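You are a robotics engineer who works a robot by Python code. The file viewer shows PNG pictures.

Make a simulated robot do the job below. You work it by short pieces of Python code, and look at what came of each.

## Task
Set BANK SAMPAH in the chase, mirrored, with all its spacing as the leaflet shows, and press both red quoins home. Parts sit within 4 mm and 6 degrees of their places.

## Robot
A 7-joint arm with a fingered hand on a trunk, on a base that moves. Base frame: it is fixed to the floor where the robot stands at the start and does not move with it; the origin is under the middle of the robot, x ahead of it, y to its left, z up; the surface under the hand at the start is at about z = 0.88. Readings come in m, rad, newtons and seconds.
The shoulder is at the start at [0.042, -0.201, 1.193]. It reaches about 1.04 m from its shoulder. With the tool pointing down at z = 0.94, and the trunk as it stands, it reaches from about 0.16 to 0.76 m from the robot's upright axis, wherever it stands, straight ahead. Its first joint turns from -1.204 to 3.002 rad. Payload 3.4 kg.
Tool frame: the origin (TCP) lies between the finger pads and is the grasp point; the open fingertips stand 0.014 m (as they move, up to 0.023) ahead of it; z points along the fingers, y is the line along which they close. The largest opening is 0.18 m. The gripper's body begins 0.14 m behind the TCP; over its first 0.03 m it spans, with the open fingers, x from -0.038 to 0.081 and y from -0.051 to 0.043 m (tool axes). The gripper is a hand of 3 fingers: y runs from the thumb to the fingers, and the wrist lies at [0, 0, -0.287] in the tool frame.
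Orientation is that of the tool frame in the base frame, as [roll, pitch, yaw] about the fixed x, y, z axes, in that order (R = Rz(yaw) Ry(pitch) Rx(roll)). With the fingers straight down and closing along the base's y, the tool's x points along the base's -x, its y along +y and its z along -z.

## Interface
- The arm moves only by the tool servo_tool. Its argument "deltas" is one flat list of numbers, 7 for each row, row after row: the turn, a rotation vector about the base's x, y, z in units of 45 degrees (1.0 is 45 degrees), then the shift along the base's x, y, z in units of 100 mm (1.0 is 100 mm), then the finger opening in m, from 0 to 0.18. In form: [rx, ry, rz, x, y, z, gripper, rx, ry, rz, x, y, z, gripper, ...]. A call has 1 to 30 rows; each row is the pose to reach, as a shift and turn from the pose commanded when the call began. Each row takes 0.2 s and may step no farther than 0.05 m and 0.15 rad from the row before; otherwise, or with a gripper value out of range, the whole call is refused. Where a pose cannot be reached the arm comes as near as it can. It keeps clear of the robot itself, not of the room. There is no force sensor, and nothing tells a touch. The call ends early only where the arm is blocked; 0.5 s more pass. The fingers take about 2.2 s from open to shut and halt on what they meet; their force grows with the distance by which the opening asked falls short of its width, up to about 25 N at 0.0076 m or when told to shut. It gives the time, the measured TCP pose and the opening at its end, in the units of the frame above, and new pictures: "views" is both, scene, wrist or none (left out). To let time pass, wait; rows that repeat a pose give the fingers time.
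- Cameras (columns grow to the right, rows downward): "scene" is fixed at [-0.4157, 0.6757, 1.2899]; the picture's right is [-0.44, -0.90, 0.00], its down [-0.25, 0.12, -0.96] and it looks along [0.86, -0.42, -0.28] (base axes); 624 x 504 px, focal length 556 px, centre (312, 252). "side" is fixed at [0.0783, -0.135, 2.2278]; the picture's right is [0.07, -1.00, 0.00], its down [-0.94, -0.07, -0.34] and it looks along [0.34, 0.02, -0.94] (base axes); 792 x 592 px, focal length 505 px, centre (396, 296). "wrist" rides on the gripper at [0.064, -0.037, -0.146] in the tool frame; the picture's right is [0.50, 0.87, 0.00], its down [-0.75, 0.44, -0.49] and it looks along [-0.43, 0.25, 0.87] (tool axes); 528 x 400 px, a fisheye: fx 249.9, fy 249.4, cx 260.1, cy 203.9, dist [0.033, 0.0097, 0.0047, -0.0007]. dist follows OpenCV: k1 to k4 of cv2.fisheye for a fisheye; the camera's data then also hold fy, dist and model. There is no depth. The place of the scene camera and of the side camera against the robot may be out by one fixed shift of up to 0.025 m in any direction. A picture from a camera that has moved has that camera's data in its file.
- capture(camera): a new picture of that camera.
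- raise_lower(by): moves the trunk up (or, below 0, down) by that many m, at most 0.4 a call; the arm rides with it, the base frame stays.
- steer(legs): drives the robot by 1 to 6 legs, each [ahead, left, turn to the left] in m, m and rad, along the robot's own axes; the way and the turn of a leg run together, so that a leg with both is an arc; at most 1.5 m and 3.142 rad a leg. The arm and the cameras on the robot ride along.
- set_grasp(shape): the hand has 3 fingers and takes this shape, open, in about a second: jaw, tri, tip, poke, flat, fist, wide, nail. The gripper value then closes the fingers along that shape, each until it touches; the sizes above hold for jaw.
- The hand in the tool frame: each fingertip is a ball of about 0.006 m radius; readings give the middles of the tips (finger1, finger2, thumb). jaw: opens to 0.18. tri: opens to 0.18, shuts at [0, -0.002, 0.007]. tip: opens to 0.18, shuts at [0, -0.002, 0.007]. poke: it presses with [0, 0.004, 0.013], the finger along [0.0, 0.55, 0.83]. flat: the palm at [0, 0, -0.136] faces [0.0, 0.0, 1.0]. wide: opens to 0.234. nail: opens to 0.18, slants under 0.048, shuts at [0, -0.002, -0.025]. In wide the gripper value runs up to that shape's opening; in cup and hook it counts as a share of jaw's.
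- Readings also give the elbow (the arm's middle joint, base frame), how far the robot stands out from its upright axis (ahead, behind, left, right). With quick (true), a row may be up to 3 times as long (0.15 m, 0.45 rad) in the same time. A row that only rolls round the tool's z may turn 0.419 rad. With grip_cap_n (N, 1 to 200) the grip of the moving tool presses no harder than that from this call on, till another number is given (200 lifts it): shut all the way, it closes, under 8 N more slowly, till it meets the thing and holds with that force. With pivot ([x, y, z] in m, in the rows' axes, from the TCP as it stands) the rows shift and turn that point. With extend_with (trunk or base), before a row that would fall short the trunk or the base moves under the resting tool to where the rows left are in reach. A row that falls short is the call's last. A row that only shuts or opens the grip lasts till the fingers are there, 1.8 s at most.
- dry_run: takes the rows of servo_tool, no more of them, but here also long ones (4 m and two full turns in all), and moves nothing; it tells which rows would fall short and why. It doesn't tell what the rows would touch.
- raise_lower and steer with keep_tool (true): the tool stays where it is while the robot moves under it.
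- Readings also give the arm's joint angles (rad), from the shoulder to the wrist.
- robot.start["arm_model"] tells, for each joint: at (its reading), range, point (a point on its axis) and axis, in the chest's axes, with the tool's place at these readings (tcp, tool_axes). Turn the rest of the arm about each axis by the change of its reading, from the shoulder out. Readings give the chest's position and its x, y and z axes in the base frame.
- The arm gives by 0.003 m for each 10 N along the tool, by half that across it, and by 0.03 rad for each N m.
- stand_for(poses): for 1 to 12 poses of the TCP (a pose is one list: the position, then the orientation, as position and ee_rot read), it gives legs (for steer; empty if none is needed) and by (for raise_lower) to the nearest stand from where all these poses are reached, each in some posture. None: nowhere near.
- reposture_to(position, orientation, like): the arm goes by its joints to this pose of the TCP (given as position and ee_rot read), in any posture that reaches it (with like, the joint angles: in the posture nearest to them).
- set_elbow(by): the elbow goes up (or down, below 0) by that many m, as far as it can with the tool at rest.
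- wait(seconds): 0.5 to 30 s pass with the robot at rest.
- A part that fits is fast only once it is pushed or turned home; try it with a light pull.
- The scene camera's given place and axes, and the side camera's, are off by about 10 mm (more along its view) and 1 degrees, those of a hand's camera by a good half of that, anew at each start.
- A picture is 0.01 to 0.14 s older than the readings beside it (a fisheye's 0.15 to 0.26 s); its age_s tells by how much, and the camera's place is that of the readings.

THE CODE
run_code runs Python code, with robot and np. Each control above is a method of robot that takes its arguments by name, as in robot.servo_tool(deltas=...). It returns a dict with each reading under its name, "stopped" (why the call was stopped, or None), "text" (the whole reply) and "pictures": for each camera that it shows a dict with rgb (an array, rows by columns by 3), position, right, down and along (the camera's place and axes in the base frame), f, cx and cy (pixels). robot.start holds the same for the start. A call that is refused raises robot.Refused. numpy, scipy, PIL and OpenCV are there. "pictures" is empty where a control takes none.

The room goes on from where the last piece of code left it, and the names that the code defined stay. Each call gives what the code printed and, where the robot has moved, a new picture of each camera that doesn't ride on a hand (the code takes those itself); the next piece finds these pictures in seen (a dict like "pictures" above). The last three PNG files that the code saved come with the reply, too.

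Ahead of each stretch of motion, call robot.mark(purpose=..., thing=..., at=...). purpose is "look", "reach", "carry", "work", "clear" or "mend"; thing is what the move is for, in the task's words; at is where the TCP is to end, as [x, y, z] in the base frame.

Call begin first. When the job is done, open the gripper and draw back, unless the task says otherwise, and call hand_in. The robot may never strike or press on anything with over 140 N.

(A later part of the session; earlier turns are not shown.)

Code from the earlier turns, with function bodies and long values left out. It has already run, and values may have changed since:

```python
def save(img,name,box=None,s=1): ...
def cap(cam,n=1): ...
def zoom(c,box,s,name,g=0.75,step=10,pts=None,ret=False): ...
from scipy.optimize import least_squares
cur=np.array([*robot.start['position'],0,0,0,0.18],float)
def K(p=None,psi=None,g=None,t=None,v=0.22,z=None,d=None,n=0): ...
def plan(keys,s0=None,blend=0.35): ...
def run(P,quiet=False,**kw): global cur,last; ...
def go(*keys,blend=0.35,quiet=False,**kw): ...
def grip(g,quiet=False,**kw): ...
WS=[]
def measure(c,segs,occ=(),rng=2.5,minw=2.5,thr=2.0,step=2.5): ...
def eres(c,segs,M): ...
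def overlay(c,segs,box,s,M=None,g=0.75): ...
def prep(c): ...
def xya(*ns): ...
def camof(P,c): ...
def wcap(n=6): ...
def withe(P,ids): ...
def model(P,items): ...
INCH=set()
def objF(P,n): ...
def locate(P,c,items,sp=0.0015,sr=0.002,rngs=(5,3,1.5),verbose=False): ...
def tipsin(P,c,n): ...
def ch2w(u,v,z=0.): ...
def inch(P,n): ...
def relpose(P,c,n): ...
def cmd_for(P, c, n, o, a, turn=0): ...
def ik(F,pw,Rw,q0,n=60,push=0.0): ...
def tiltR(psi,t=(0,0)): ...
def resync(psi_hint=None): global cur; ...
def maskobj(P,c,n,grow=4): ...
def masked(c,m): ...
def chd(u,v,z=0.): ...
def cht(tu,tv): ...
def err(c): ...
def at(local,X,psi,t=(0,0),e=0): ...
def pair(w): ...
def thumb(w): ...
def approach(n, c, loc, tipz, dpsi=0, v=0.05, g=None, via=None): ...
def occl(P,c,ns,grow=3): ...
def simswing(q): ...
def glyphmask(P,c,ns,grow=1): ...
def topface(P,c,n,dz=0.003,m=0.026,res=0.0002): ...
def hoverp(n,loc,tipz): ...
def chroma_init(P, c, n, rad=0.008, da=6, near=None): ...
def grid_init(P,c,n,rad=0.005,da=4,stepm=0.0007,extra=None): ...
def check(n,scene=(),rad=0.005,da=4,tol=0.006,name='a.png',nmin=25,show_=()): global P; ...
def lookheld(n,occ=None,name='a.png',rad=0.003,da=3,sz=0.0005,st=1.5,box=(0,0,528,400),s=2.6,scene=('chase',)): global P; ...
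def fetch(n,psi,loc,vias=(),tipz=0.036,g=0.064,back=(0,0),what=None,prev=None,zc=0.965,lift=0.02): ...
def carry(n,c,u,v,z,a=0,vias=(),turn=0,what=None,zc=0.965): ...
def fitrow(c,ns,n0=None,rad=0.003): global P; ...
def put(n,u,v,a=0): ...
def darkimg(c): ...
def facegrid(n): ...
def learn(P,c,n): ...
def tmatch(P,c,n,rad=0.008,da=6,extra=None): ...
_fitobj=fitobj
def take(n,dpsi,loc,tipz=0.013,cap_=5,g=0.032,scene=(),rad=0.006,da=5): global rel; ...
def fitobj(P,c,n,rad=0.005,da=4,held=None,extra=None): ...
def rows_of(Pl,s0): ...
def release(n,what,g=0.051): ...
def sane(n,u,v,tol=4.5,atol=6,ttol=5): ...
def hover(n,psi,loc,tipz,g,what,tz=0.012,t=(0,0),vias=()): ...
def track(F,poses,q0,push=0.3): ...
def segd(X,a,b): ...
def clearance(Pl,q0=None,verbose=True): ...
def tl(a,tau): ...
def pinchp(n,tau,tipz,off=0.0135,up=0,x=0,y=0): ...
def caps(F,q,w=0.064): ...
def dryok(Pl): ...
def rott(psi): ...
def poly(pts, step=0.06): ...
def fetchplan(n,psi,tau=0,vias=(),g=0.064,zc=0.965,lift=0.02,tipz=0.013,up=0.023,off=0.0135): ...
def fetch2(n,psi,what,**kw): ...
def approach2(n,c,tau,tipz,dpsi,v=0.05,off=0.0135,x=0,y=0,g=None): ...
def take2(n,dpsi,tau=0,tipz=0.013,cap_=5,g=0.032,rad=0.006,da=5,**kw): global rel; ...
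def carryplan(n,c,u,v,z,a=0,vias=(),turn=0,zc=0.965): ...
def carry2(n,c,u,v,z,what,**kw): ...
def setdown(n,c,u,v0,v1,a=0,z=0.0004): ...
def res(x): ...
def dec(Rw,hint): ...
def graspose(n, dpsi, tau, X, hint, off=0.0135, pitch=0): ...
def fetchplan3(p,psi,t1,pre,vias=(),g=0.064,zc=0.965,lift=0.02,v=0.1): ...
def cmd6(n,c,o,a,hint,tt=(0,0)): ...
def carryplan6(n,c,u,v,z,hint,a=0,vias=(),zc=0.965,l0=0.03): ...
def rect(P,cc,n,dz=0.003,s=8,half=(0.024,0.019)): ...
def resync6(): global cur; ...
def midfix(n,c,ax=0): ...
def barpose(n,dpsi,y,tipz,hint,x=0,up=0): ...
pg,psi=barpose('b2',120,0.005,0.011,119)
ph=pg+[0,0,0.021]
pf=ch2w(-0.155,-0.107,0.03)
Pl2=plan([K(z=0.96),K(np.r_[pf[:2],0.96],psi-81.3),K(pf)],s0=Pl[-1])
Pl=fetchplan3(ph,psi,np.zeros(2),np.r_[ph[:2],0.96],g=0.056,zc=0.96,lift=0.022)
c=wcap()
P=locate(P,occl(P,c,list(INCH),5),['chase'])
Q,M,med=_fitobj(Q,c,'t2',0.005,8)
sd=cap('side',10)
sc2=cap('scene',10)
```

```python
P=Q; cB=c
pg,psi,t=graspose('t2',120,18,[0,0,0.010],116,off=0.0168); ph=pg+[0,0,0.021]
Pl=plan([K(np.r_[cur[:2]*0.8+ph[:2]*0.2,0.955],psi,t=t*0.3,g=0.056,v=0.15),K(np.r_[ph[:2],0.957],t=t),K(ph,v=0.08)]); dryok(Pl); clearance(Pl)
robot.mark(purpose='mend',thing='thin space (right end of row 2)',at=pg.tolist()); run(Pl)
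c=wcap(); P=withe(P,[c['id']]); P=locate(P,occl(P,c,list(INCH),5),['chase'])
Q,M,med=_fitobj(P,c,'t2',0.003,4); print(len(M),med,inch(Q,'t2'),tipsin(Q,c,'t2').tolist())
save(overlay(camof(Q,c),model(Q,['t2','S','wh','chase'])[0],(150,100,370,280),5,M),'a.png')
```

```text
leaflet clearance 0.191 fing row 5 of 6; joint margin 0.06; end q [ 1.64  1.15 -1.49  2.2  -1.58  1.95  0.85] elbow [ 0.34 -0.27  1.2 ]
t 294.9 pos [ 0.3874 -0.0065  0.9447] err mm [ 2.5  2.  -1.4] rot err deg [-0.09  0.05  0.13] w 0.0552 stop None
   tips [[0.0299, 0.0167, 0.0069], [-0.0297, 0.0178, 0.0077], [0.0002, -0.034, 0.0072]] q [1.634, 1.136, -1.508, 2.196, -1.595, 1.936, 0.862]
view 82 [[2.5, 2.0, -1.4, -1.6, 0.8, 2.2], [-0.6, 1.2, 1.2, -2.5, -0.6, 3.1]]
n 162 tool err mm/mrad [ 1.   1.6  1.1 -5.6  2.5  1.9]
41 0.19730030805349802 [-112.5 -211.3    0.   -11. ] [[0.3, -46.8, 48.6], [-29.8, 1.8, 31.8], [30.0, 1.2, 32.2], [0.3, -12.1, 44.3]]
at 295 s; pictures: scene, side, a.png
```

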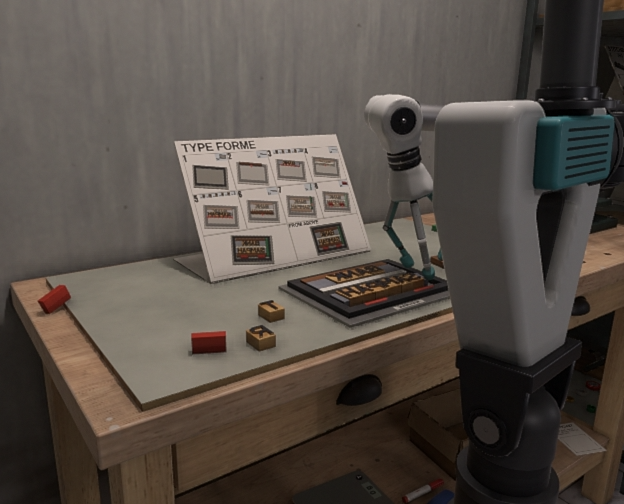

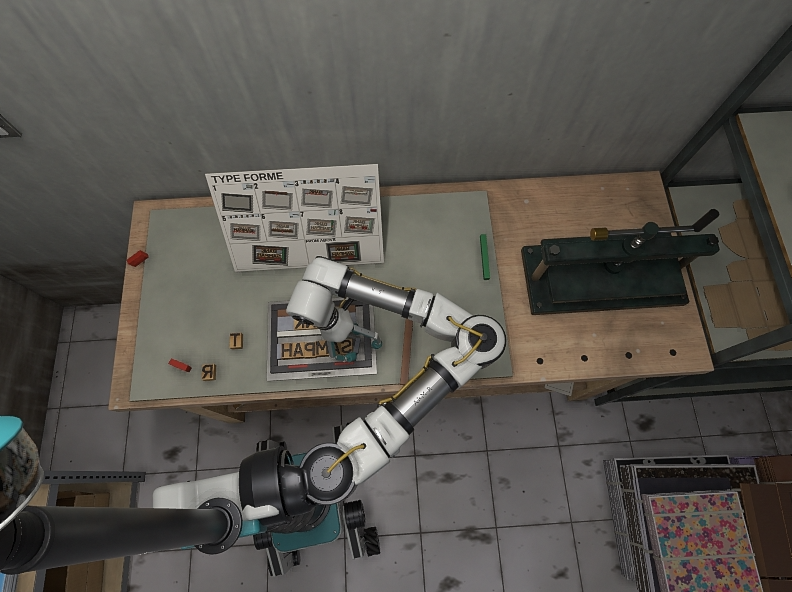

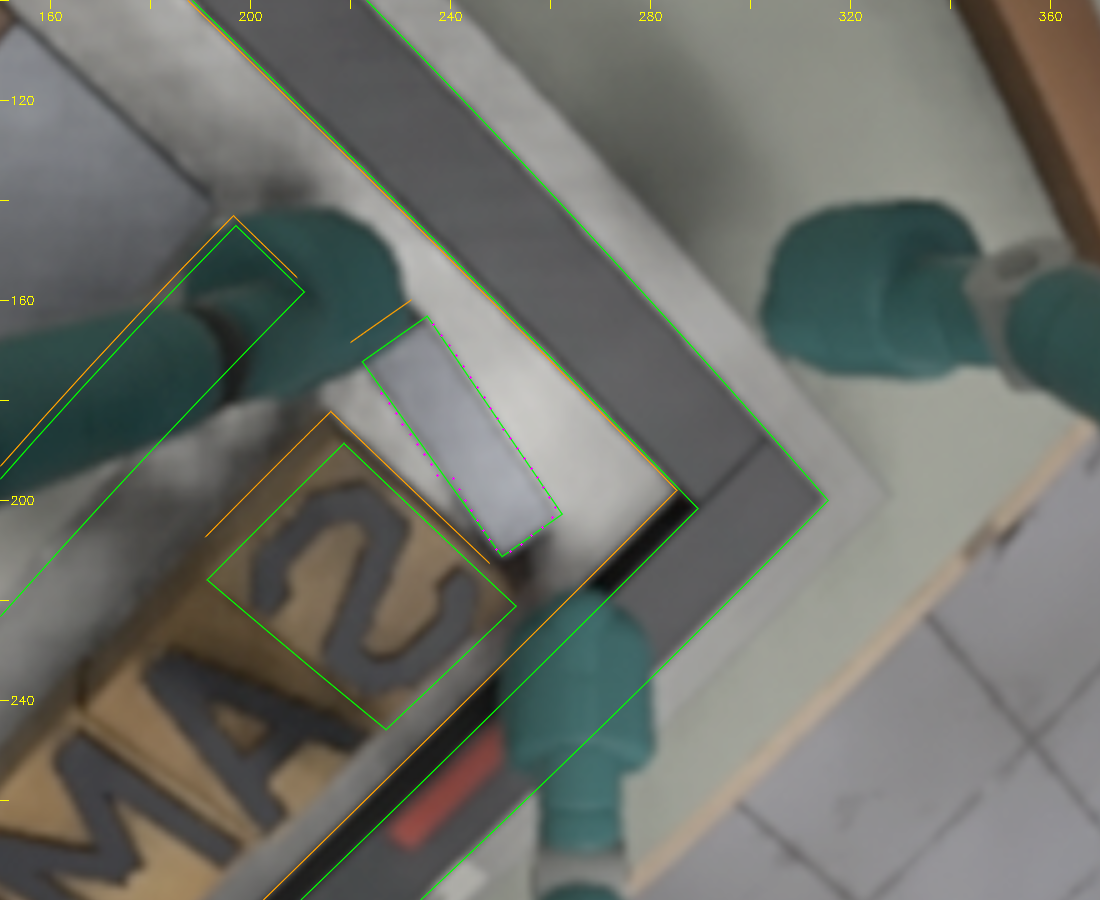

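```python
P=Q
approach2('t2',c,18,0.0095,120,off=0.0172); grip(0.033,grip_cap_n=5)
c=wcap(); P=withe(P,[c['id']]); P=locate(P,occl(P,c,list(INCH),5),['chase'])
Q,M,med=_fitobj(P,c,'t2',0.004,5); print(len(M),med,inch(Q,'t2'),tipsin(Q,c,'t2').tolist())
P=Q; midfix('t2',c); fitrow(c,['S','A3'],'t2')
save(overlay(camof(P,c),model(P,['t2','S','wh','chase'])[0],(150,100,370,280),5,M),'a.png')
```

```text
t 297.1 pos [ 0.3841 -0.0097  0.9243] err mm [-0.4  0.8  0.7] rot err deg [-0.02  0.07  0.11] w 0.042 stop None
   tips [[0.018, 0.0088, 0.0051], [-0.0216, 0.016, 0.0075], [0.0003, -0.0268, 0.0081]] q [1.595, 1.145, -1.525, 2.204, -1.641, 1.901, 0.853]
view 83 [[-0.4, 0.8, 0.7, -0.3, 1.2, 1.9], [-1.1, 0.8, 1.7, -0.4, 2.1, 0.6]]
n 127 tool err mm/mrad [-0.7  1.1  1.8 -2.7  2.9 -1.2]
33 0.3313411987209326 [-110.8 -213.6    0.    -7.9] [[-4.1, -33.1, 23.9], [-28.5, -3.2, 12.1], [19.5, -3.9, 10.7], [-4.3, -12.5, 22.5]]
mid shift -4.5 [[0.4, -33.1, 23.9], [-24.0, -3.2, 12.1], [24.0, -3.9, 10.7], [0.2, -12.5, 22.5]]
  glyph match 0.98 S 81 0.19 [-115.9 -183.8    0.     0.1]
  glyph match 0.97 A3 57 0.6 [-116.  -153.2    0.     1.1]
at 297 s; pictures: scene, side, a.png
```

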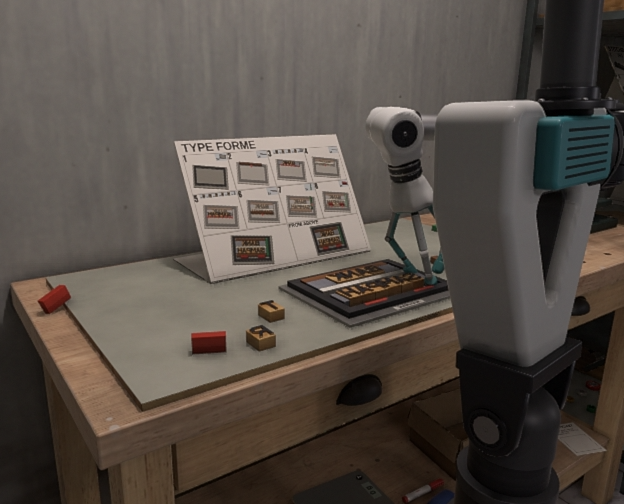

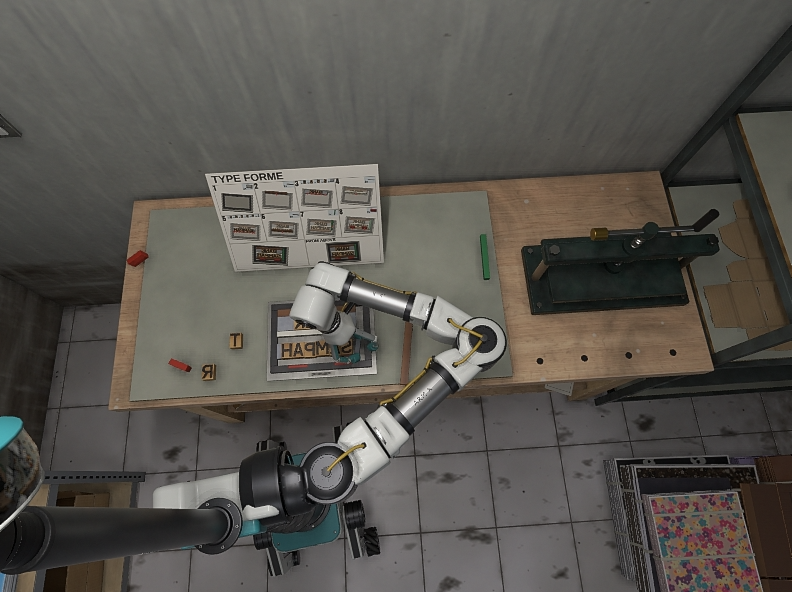

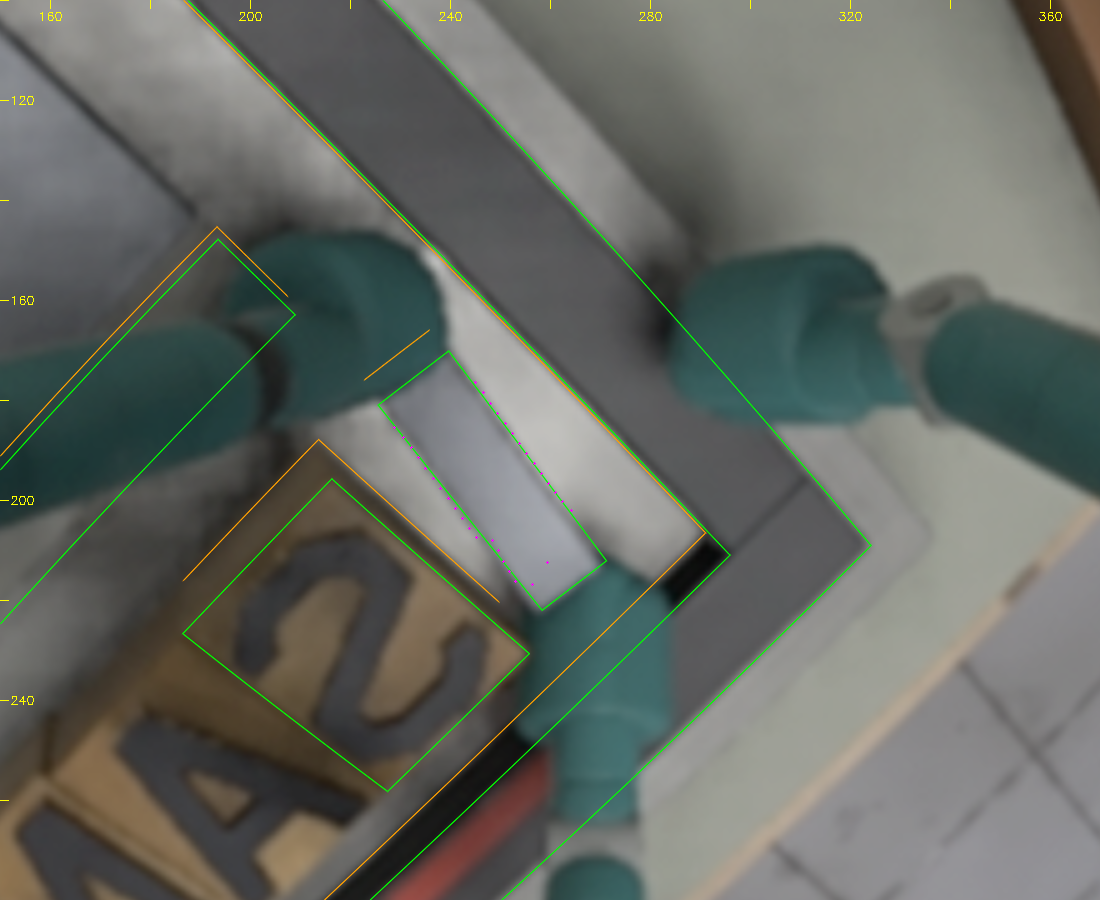

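```python
rel=relpose(P,c,'t2')
p1,psi=cmd_for(P,c,'t2',ch2w(-0.1158,-0.2038,0.0003),P['ca']+1.5)
pm,_=cmd_for(P,c,'t2',ch2w(-0.1158,-0.2095,0.0006),P['ca']+1.5)
robot.mark(purpose='mend',thing='thin space (right end of row 2)',at=p1.tolist())
go(K(pm,psi,t=rott(psi),v=0.02,n=2),K(p1,v=0.015),blend=0.2)
c=lookheld('t2',st=2,rad=0.002,box=(150,100,370,280),s=5); fitrow(c,['S','A3'],'t2')
```

```text
t 298.4 pos [ 0.3861 -0.002   0.9246] err mm [ 1.3 -0.7  0.7] rot err deg [-0.06  0.11  0.22] w 0.042 stop None
   tips [[0.0157, 0.009, 0.0055], [-0.0227, 0.0148, 0.0065], [0.0003, -0.0268, 0.0081]] q [1.597, 1.127, -1.522, 2.243, -1.674, 1.897, 0.737]
view 84 [[1.3, -0.7, 0.7, -1.0, 1.9, 3.9], [-2.2, -0.9, -0.1, -0.7, 1.3, 3.8]]
n 148 tool err mm/mrad [-0.1 -1.7  1.2 -4.9  0.7 -2.2]
t2 n 32 med 0.09 in chase [-117.6 -206.7   -0.3   -0.7] tilt [-0.1  0.3] tips [[2.2, -31.4, 23.0], [-21.3, -2.3, 12.5], [26.2, -3.0, 10.9], [2.6, -12.5, 22.6]]
  glyph match 0.98 S 35 0.4 [-115.7 -184.     0.    -0.1]
  glyph match 0.97 A3 54 0.35 [-116.1 -153.1    0.     1.5]
at 298 s; pictures: scene, side, a.png
```

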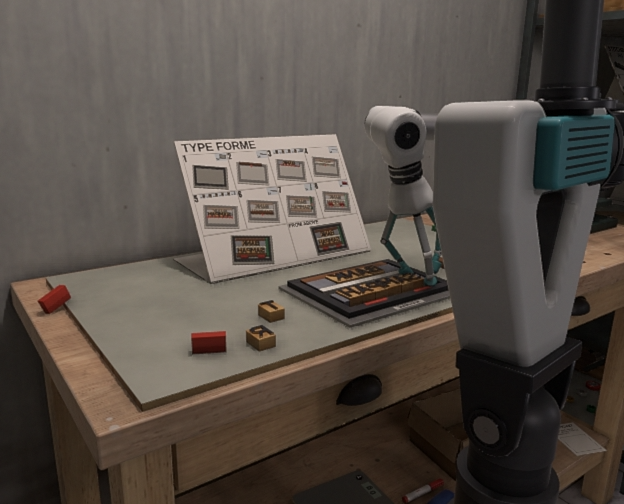

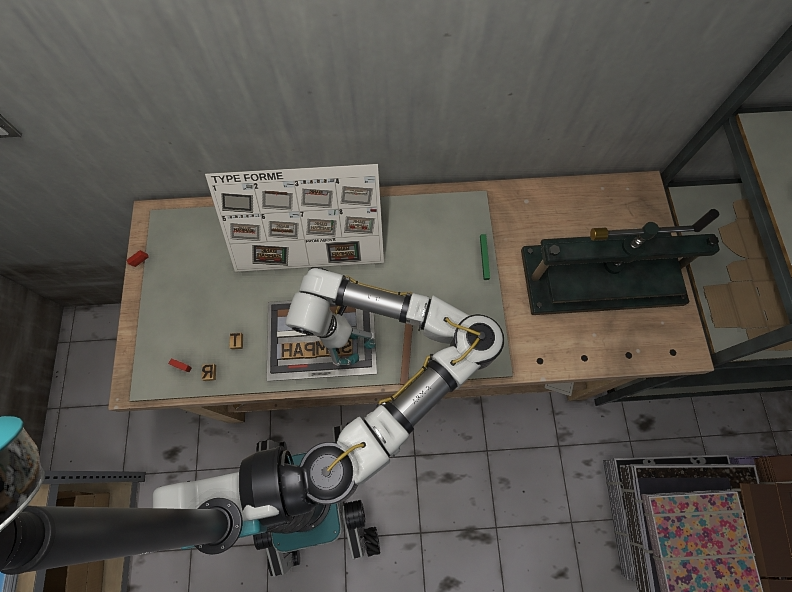

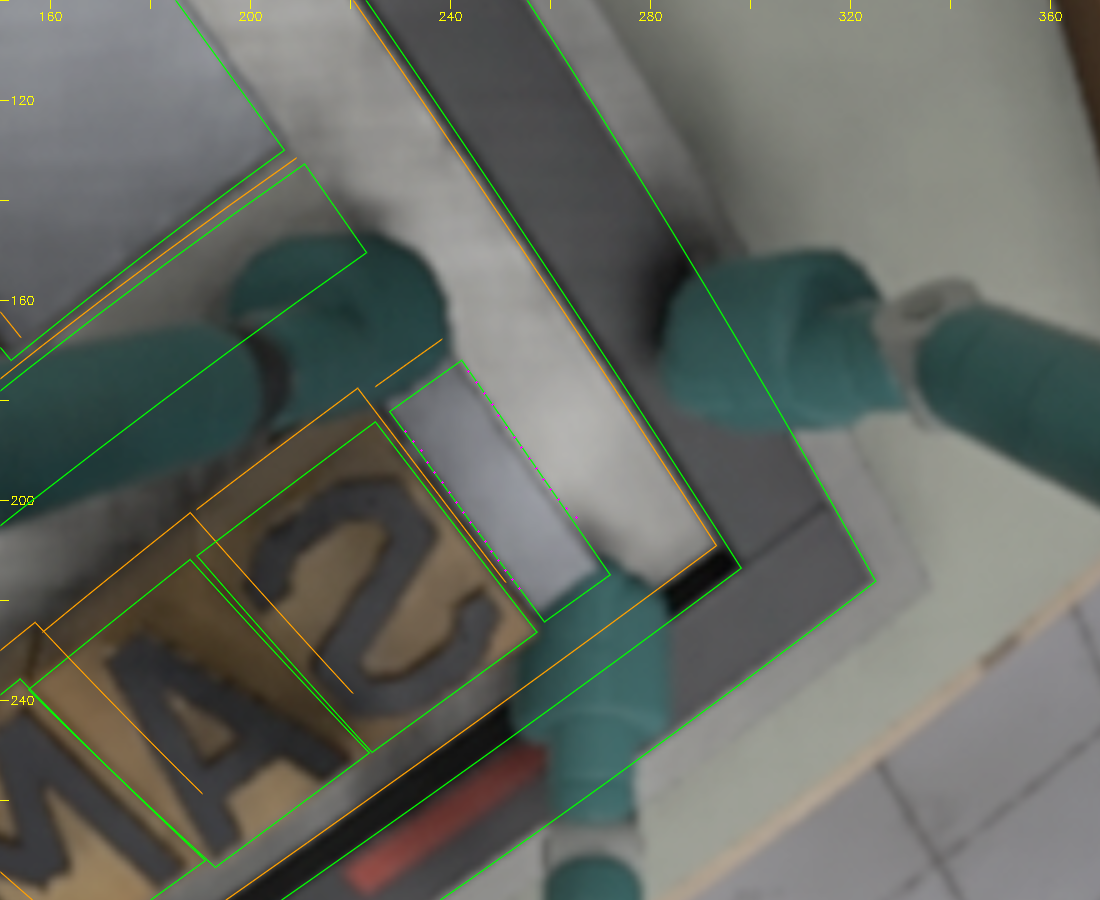

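```python
midfix('t2',c); rel=relpose(P,c,'t2')
go(K(d=chd(0,0.0028,0),v=0.015),blend=0.2)
c=lookheld('t2',st=2,rad=0.003,box=(150,100,370,280),s=5); fitrow(c,['S','A3'],'t2')
```

```text
mid shift 2.4 [[-0.2, -31.4, 23.0], [-23.8, -2.3, 12.5], [23.7, -3.0, 10.9], [0.1, -12.5, 22.6]]
t 299.0 pos [ 0.3854 -0.0007  0.9236] err mm [ 1.  -2.2 -0.3] rot err deg [-0.13  0.2   0.19] w 0.0412 stop None
   tips [[0.0157, 0.009, 0.0055], [-0.0226, 0.016, 0.0072], [0.0003, -0.0268, 0.0081]] q [1.595, 1.117, -1.522, 2.239, -1.672, 1.901, 0.744]
view 85 [[1.0, -2.2, -0.3, -2.2, 3.4, 3.3], [0.1, -2.4, 0.5, -2.3, 0.1, 3.7]]
n 147 tool err mm/mrad [-0.  -1.6  0.8 -5.5  2.1  2.5]
t2 n 15 med 0.27 in chase [-139.4 -205.3   -0.8    0.6] tilt [-0.1 -0.3] tips [[23.7, -30.1, 22.9], [-0.5, -1.5, 12.2], [48.0, -2.1, 10.6], [24.4, -11.2, 22.5]]
  glyph match 0.98 S 35 0.7 [-116.  -183.2    0.    -0.3]
  glyph match 0.96 A3 50 0.37 [-116.3 -152.6    0.     0.9]
at 299 s; pictures: scene, side, a.png
```

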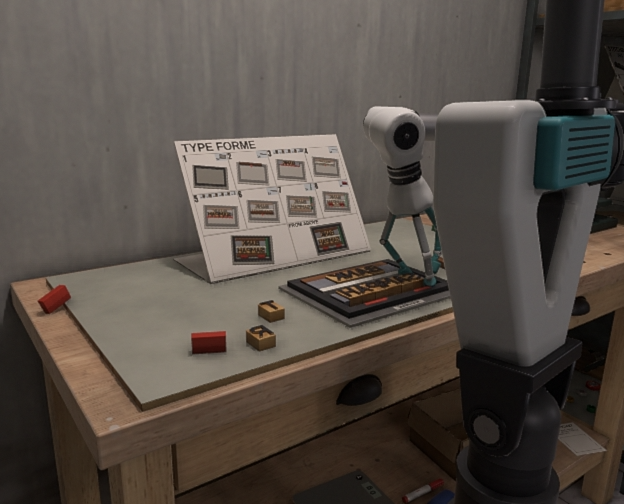

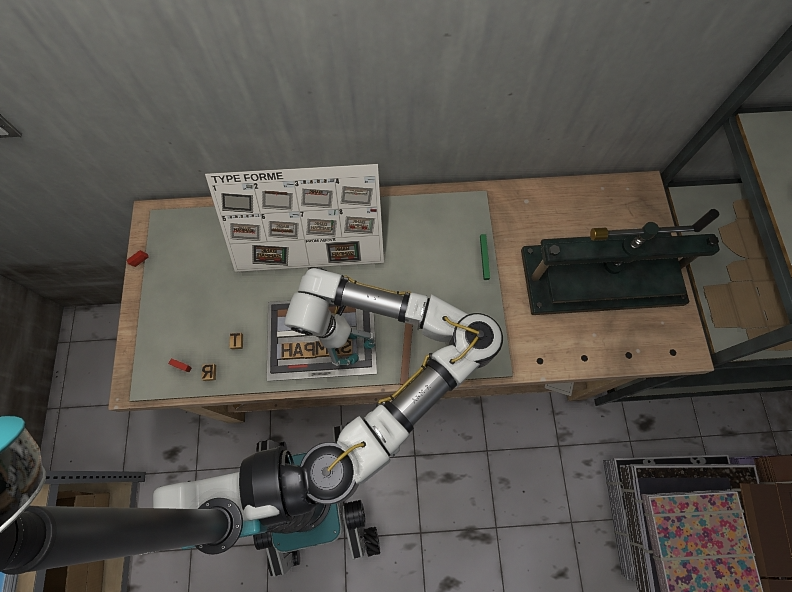

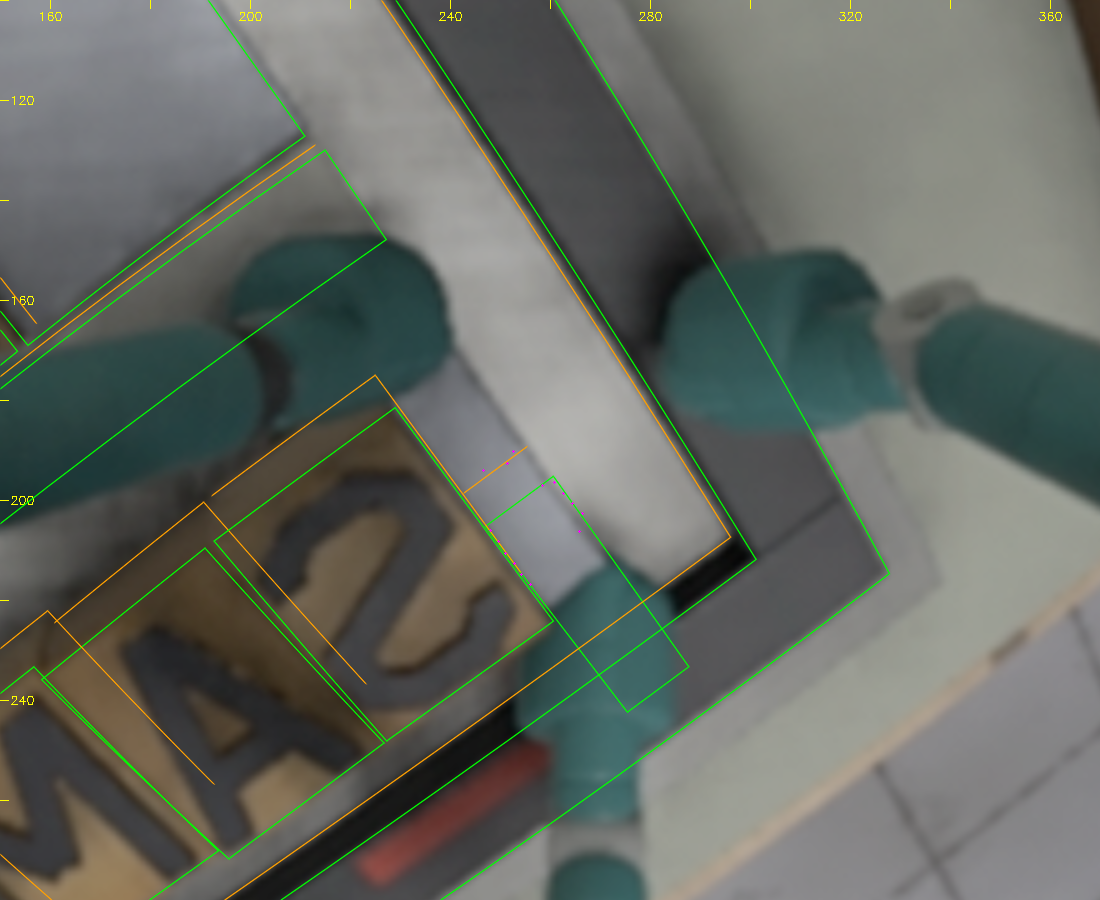

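```python
midfix('t2',c); print(inch(P,'t2'))
Q,M,med=fitobj(P,cB,'b2',0.005,2); print(len(M),med,[round(float(Q[k]),4) for k in xya('b2')]); 
if med<0.4: P=Q
release('t2','thin space (right end of row 2)',g=0.051)
pg,psi=barpose('b2',120,0.005,0.011,119); ph=pg+[0,0,0.021]
Pl=fetchplan3(ph,psi,np.zeros(2),np.r_[ph[:2],0.958],g=0.056,zc=0.958,lift=0.024); dryok(Pl)
robot.mark(purpose='reach',thing='second brown bar',at=pg.tolist()); run(Pl)
c=wcap(); P=withe(P,[c['id']]); e0=P['e%d_2'%c['id']]; P=locate(P,occl(P,c,list(INCH),5),['chase'])
Q,M2,med=_fitobj(P,c,'t2',0.003,3); print('t2',len(M2),med,inch(Q,'t2')); P=Q
Q,M,med=fitobj(P,c,'b2',0.004,2); print(len(M),med,[round(float(Q[k]),4) for k in xya('b2')],tipsin(Q,c,'b2').tolist())
save(overlay(camof(Q,c),model(Q,['b2','chase','t2','S'])[0],(0,0,528,400),2.6,M),'a.png')
```

```text
mid shift 23.8 [[-0.0, -30.1, 23.0], [-24.3, -1.5, 12.3], [24.2, -2.1, 10.7], [0.6, -11.2, 22.6]]
[-115.6 -205.1   -0.8    0.6]
59 0.19833029309662453 [0.3994, -0.1276, -1.1918]
t 303.1 pos [ 0.3998 -0.1215  0.9334] err mm [ 0.3  1.1 -0. ] rot err deg [-0.22 -0.08  0.11] w 0.056 stop None
   tips [[0.0296, 0.0174, 0.0069], [-0.0297, 0.0169, 0.0076], [-0.0003, -0.0341, 0.007]] q [1.553, 1.703, -1.436, 2.136, -1.541, 1.614, 0.201]
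view 86 [[0.3, 1.1, -0.0, -3.8, -1.4, 2.0], [-1.9, 0.8, 2.3, -1.9, -0.7, 1.4]]
n 170 tool err mm/mrad [-0.5 -0.5  2.9 -2.8 -0.8  1.2]
t2 53 0.16585265288644133 [-114.8 -205.4    0.    -0. ]
59 0.2420495090736475 [0.3995, -0.1275, -1.1532] [[-0.8, -30.0, 35.5], [-30.0, 21.6, 34.7], [28.8, 21.7, 35.3], [-0.5, 4.4, 42.3]]
at 303 s; pictures: scene, side, a.png
```

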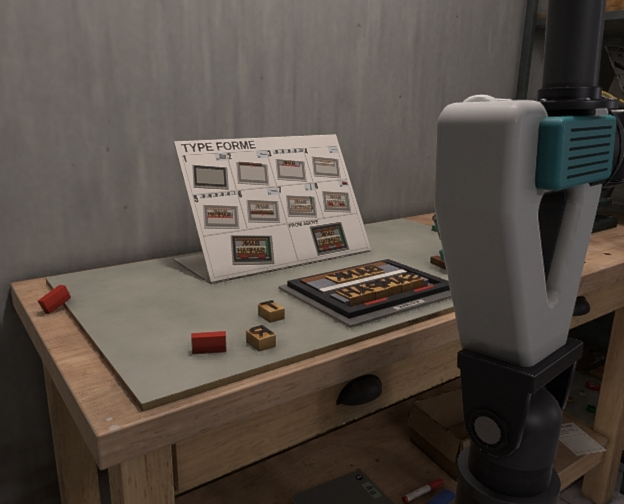

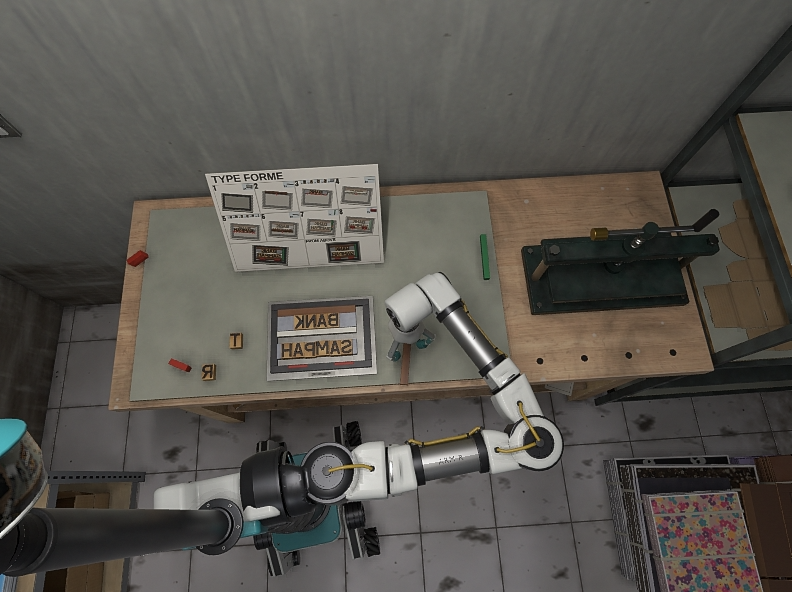

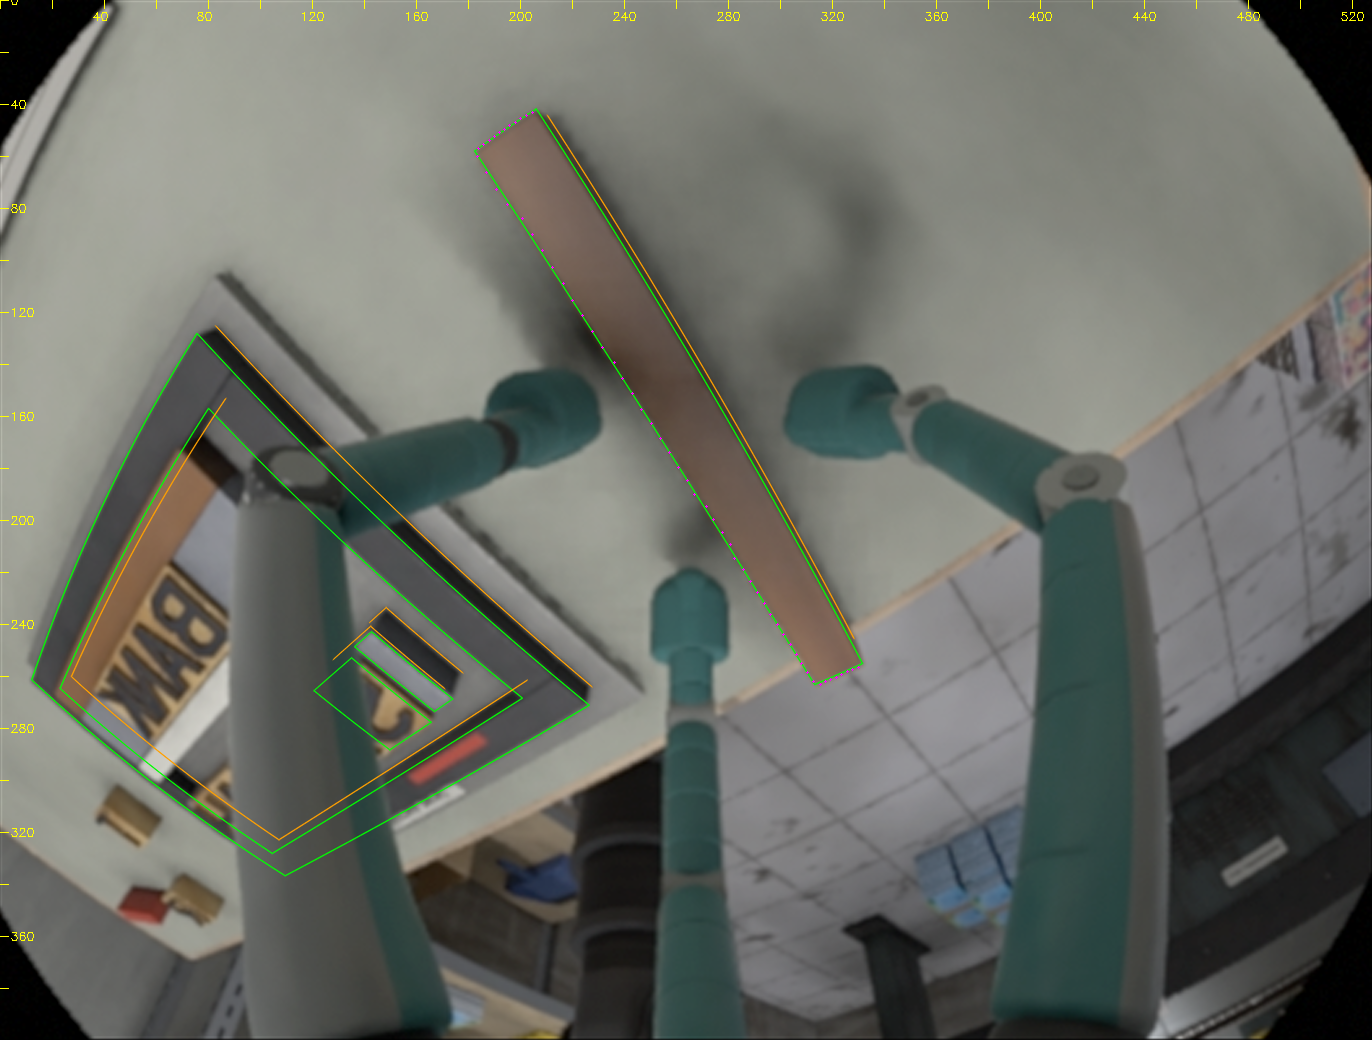

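```python
P=Q; e=err(c); e[2]=0.002
pg,psi=barpose('b2',120,0.0048,0.0108,119); go(K(pg-e,psi,v=0.05),blend=0.25,quiet=True); grip(0.024,grip_cap_n=5)
c=wcap(); P=withe(P,[c['id']]); P=locate(P,occl(P,c,list(INCH),5),['chase'])
Q,M,med=fitobj(P,c,'b2',0.003,2); print(len(M),med,[round(float(Q[k]),4) for k in xya('b2')],tipsin(Q,c,'b2').tolist())
save(overlay(camof(Q,c),model(Q,['b2','chase','t2','S'])[0],(0,0,528,400),2.6,M),'a.png')
```

```text
t 305.6 pos [ 0.4008 -0.1228  0.9114] err mm [ 0.8 -0.6  1.2] rot err deg [-0.22 -0.08  0.08] w 0.027 stop None
   tips [[0.018, 0.0104, 0.0068], [-0.0133, 0.0054, 0.0049], [-0.0003, -0.0156, 0.006]] q [1.517, 1.703, -1.468, 2.135, -1.574, 1.553, 0.197]
view 87 [[0.8, -0.6, 1.2, -3.8, -1.4, 1.3], [-0.4, -0.8, 1.5, -2.4, -1.1, 1.8]]
n 145 tool err mm/mrad [-0.3 -0.6  1.9 -2.8 -0.7  0. ]
73 0.14156675598209953 [0.3995, -0.1284, -1.2133] [[0.2, -15.2, 11.4], [-11.2, 14.4, 13.2], [13.5, 13.7, 12.1], [0.1, 5.6, 18.1]]
at 306 s; pictures: scene, side, a.png
```

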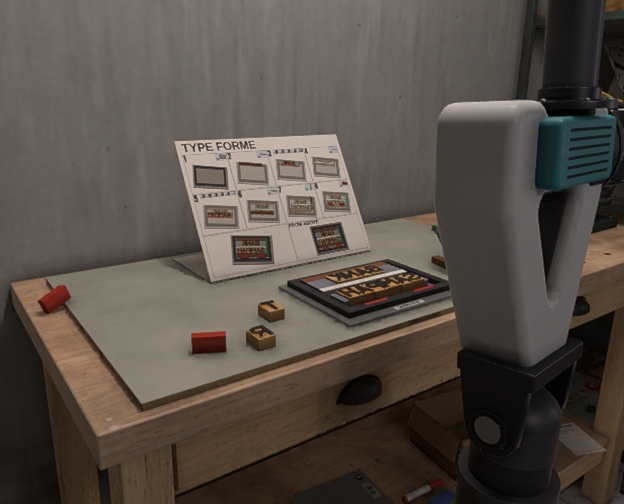

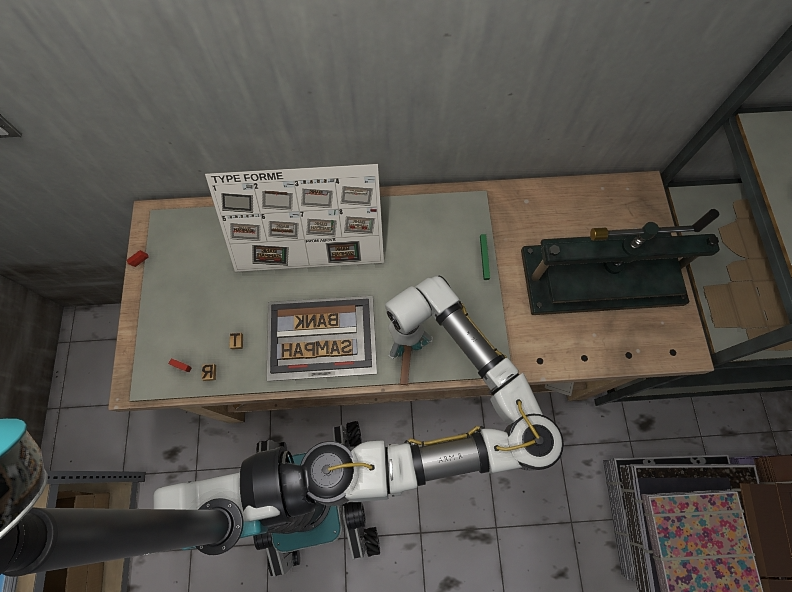

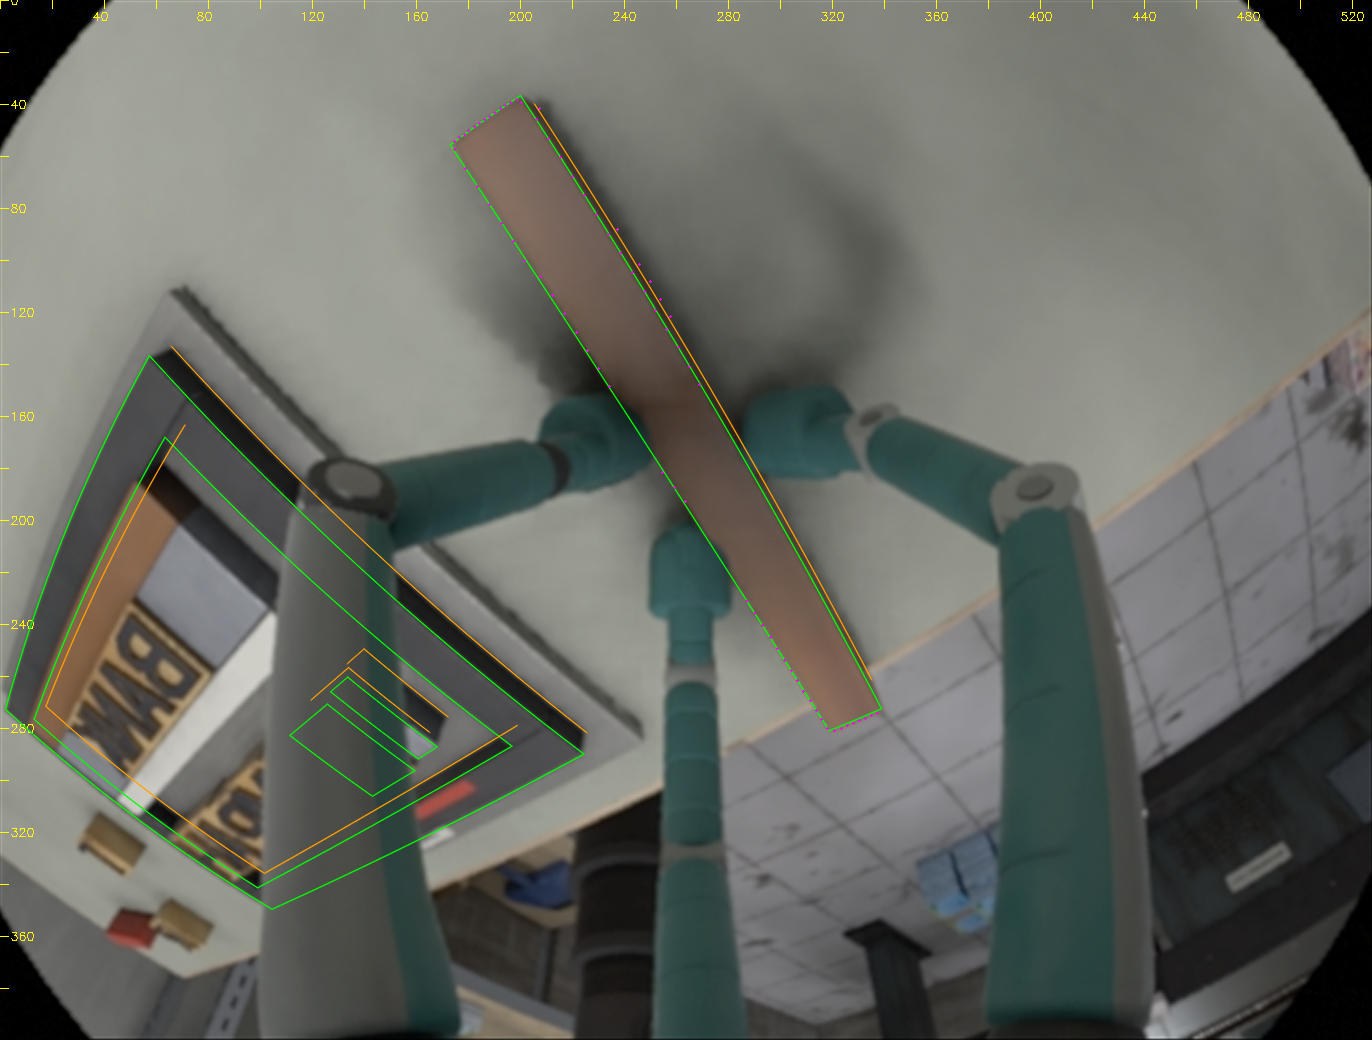

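```python
P=Q; rel=relpose(P,c,'b2')
carry2('b2',c,-0.163,-0.1085,0.022,'second brown bar',a=-90,zc=0.958)
c=lookheld('b2',st=1.5,rad=0.003,da=2,sz=0.001)
```

```text
leaflet clearance 0.189 fing row 0 of 16; joint margin 0.16; end q [ 1.58  1.09 -1.43  2.35 -1.52  1.66  2.45] elbow [ 0.35 -0.25  1.2 ]
t 309.4 pos [0.3286 0.1011 0.9399] err mm [ 0.4 -0.3 -1.2] rot err deg [0.03 0.39 0.2 ] w 0.0219 stop None
   tips [[0.0191, 0.0112, 0.0075], [-0.0134, 0.007, 0.0068], [-0.0002, -0.0157, 0.0069]] q [1.58, 1.077, -1.459, 2.349, -1.534, 1.639, 2.452]
view 88 [[0.4, -0.3, -1.2, 0.6, 6.8, 3.6], [-0.6, -0.8, 0.6, 2.1, 8.1, -0.0]]
n 176 tool err mm/mrad [-0.7  0.7  0.8 -0.5  6.9 -0.8]
b2 n 49 med 0.07 in chase [-164.7 -106.9   20.3   -1.8] tilt [-1.1  0.3] tips [[0.9, -15.2, 11.2], [-12.6, 14.6, 12.1], [13.6, 15.4, 11.6], [0.5, 6.9, 18.7]]
at 309 s; pictures: scene, side, a.png
```

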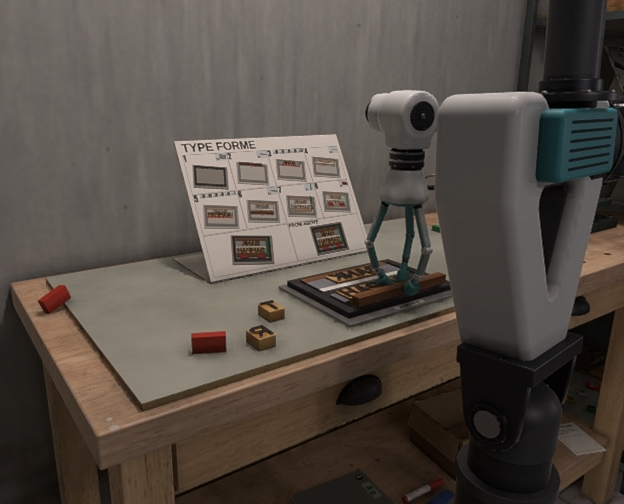

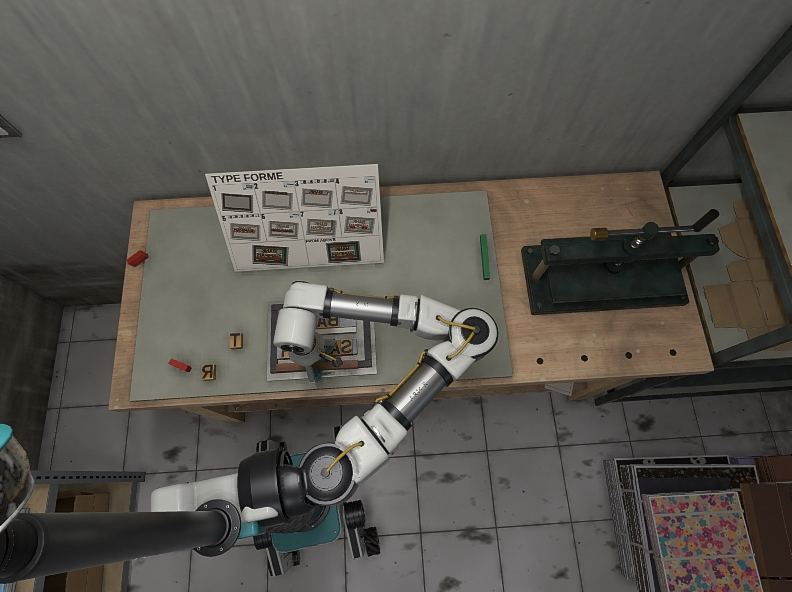

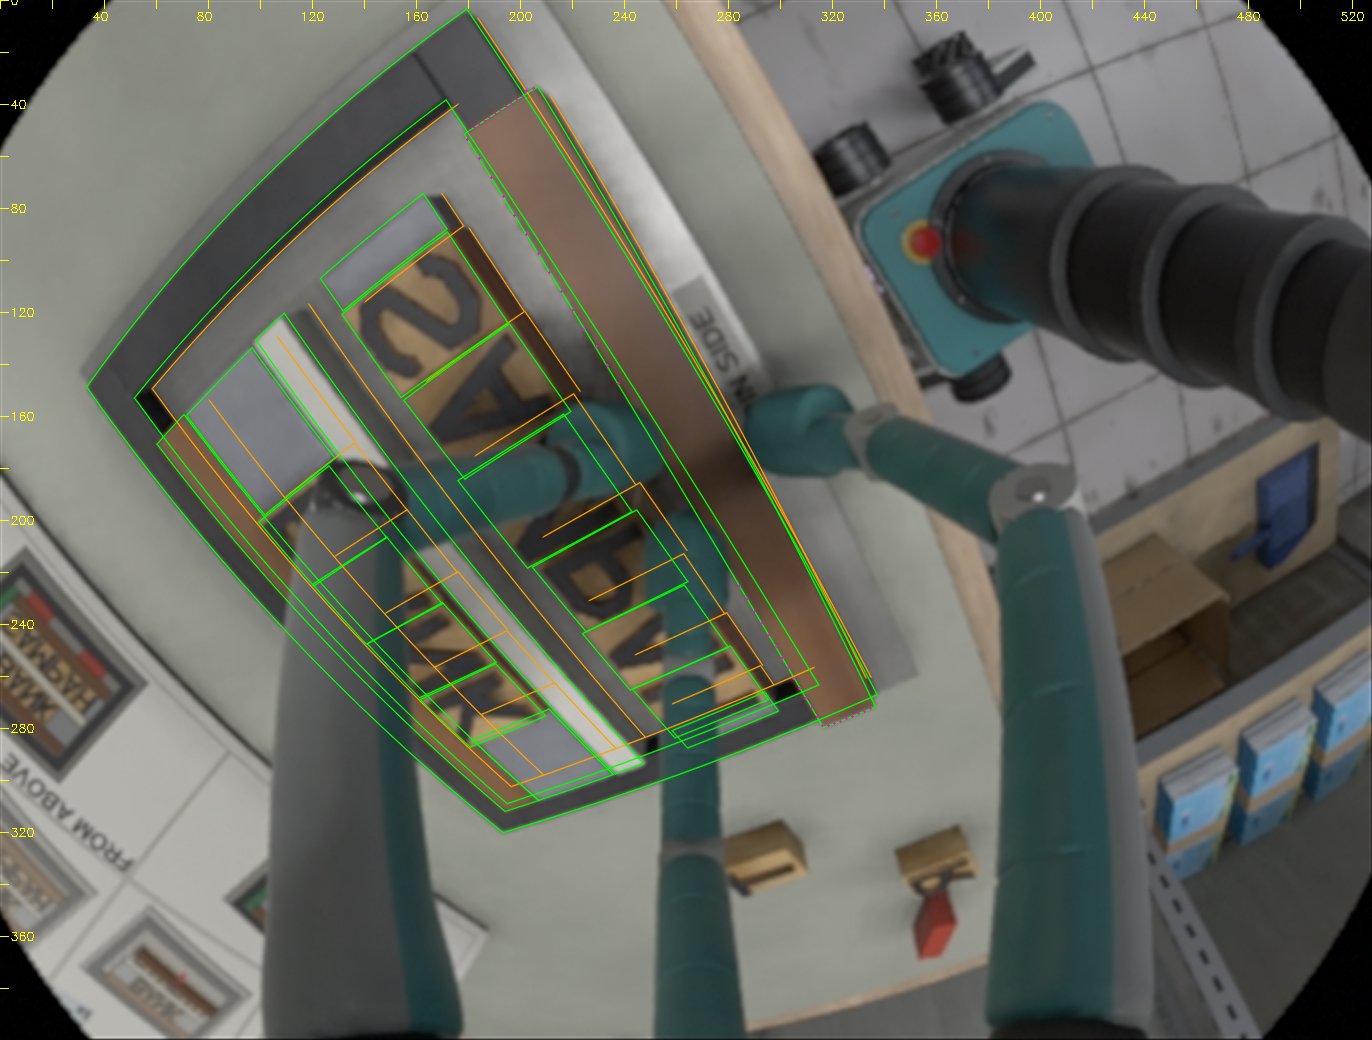

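```python
sc=cap('scene',12); prep(sc)
def shifted(cam,d):
    e=dict(cam); e['cx']=cam['cx']+d[0]; e['cy']=cam['cy']+d[1]; return e
def scenefix(P,sc,occ,mask=None):
    cam=camof(P,sc); m=occl(P,sc,occ,2)['mask']
    if mask is not None: m=m|mask
    cam['mask']=m; segs,oc=model(P,['chase']); d=np.zeros(2)
    for rng in (2.5,1.5):
        M=measure(shifted(cam,d),segs,oc,rng=rng); s=least_squares(lambda x:eres(shifted(cam,x),segs,M),d,loss='soft_l1',f_scale=0.3); d=s.x
    print('scene shift',d,len(M),np.median(np.abs(s.fun))); return d
mk=np.zeros(sc['rgb'].shape[:2],np.uint8); mk[:,438:]=1; mk[:292,362:432]=1
d=scenefix(P,sc,list(INCH)+['b2'],mk)
save(overlay(shifted(camof(P,sc),d),model(P,['b2','chase'])[0],(330,255,460,325),10),'a.png')
zoom(sc,(330,255,460,325),10,'b.png')
```

```text
scene shift [0.0522 0.0698] 87 0.05803469106225446
at 309 s; pictures: a.png, b.png
```

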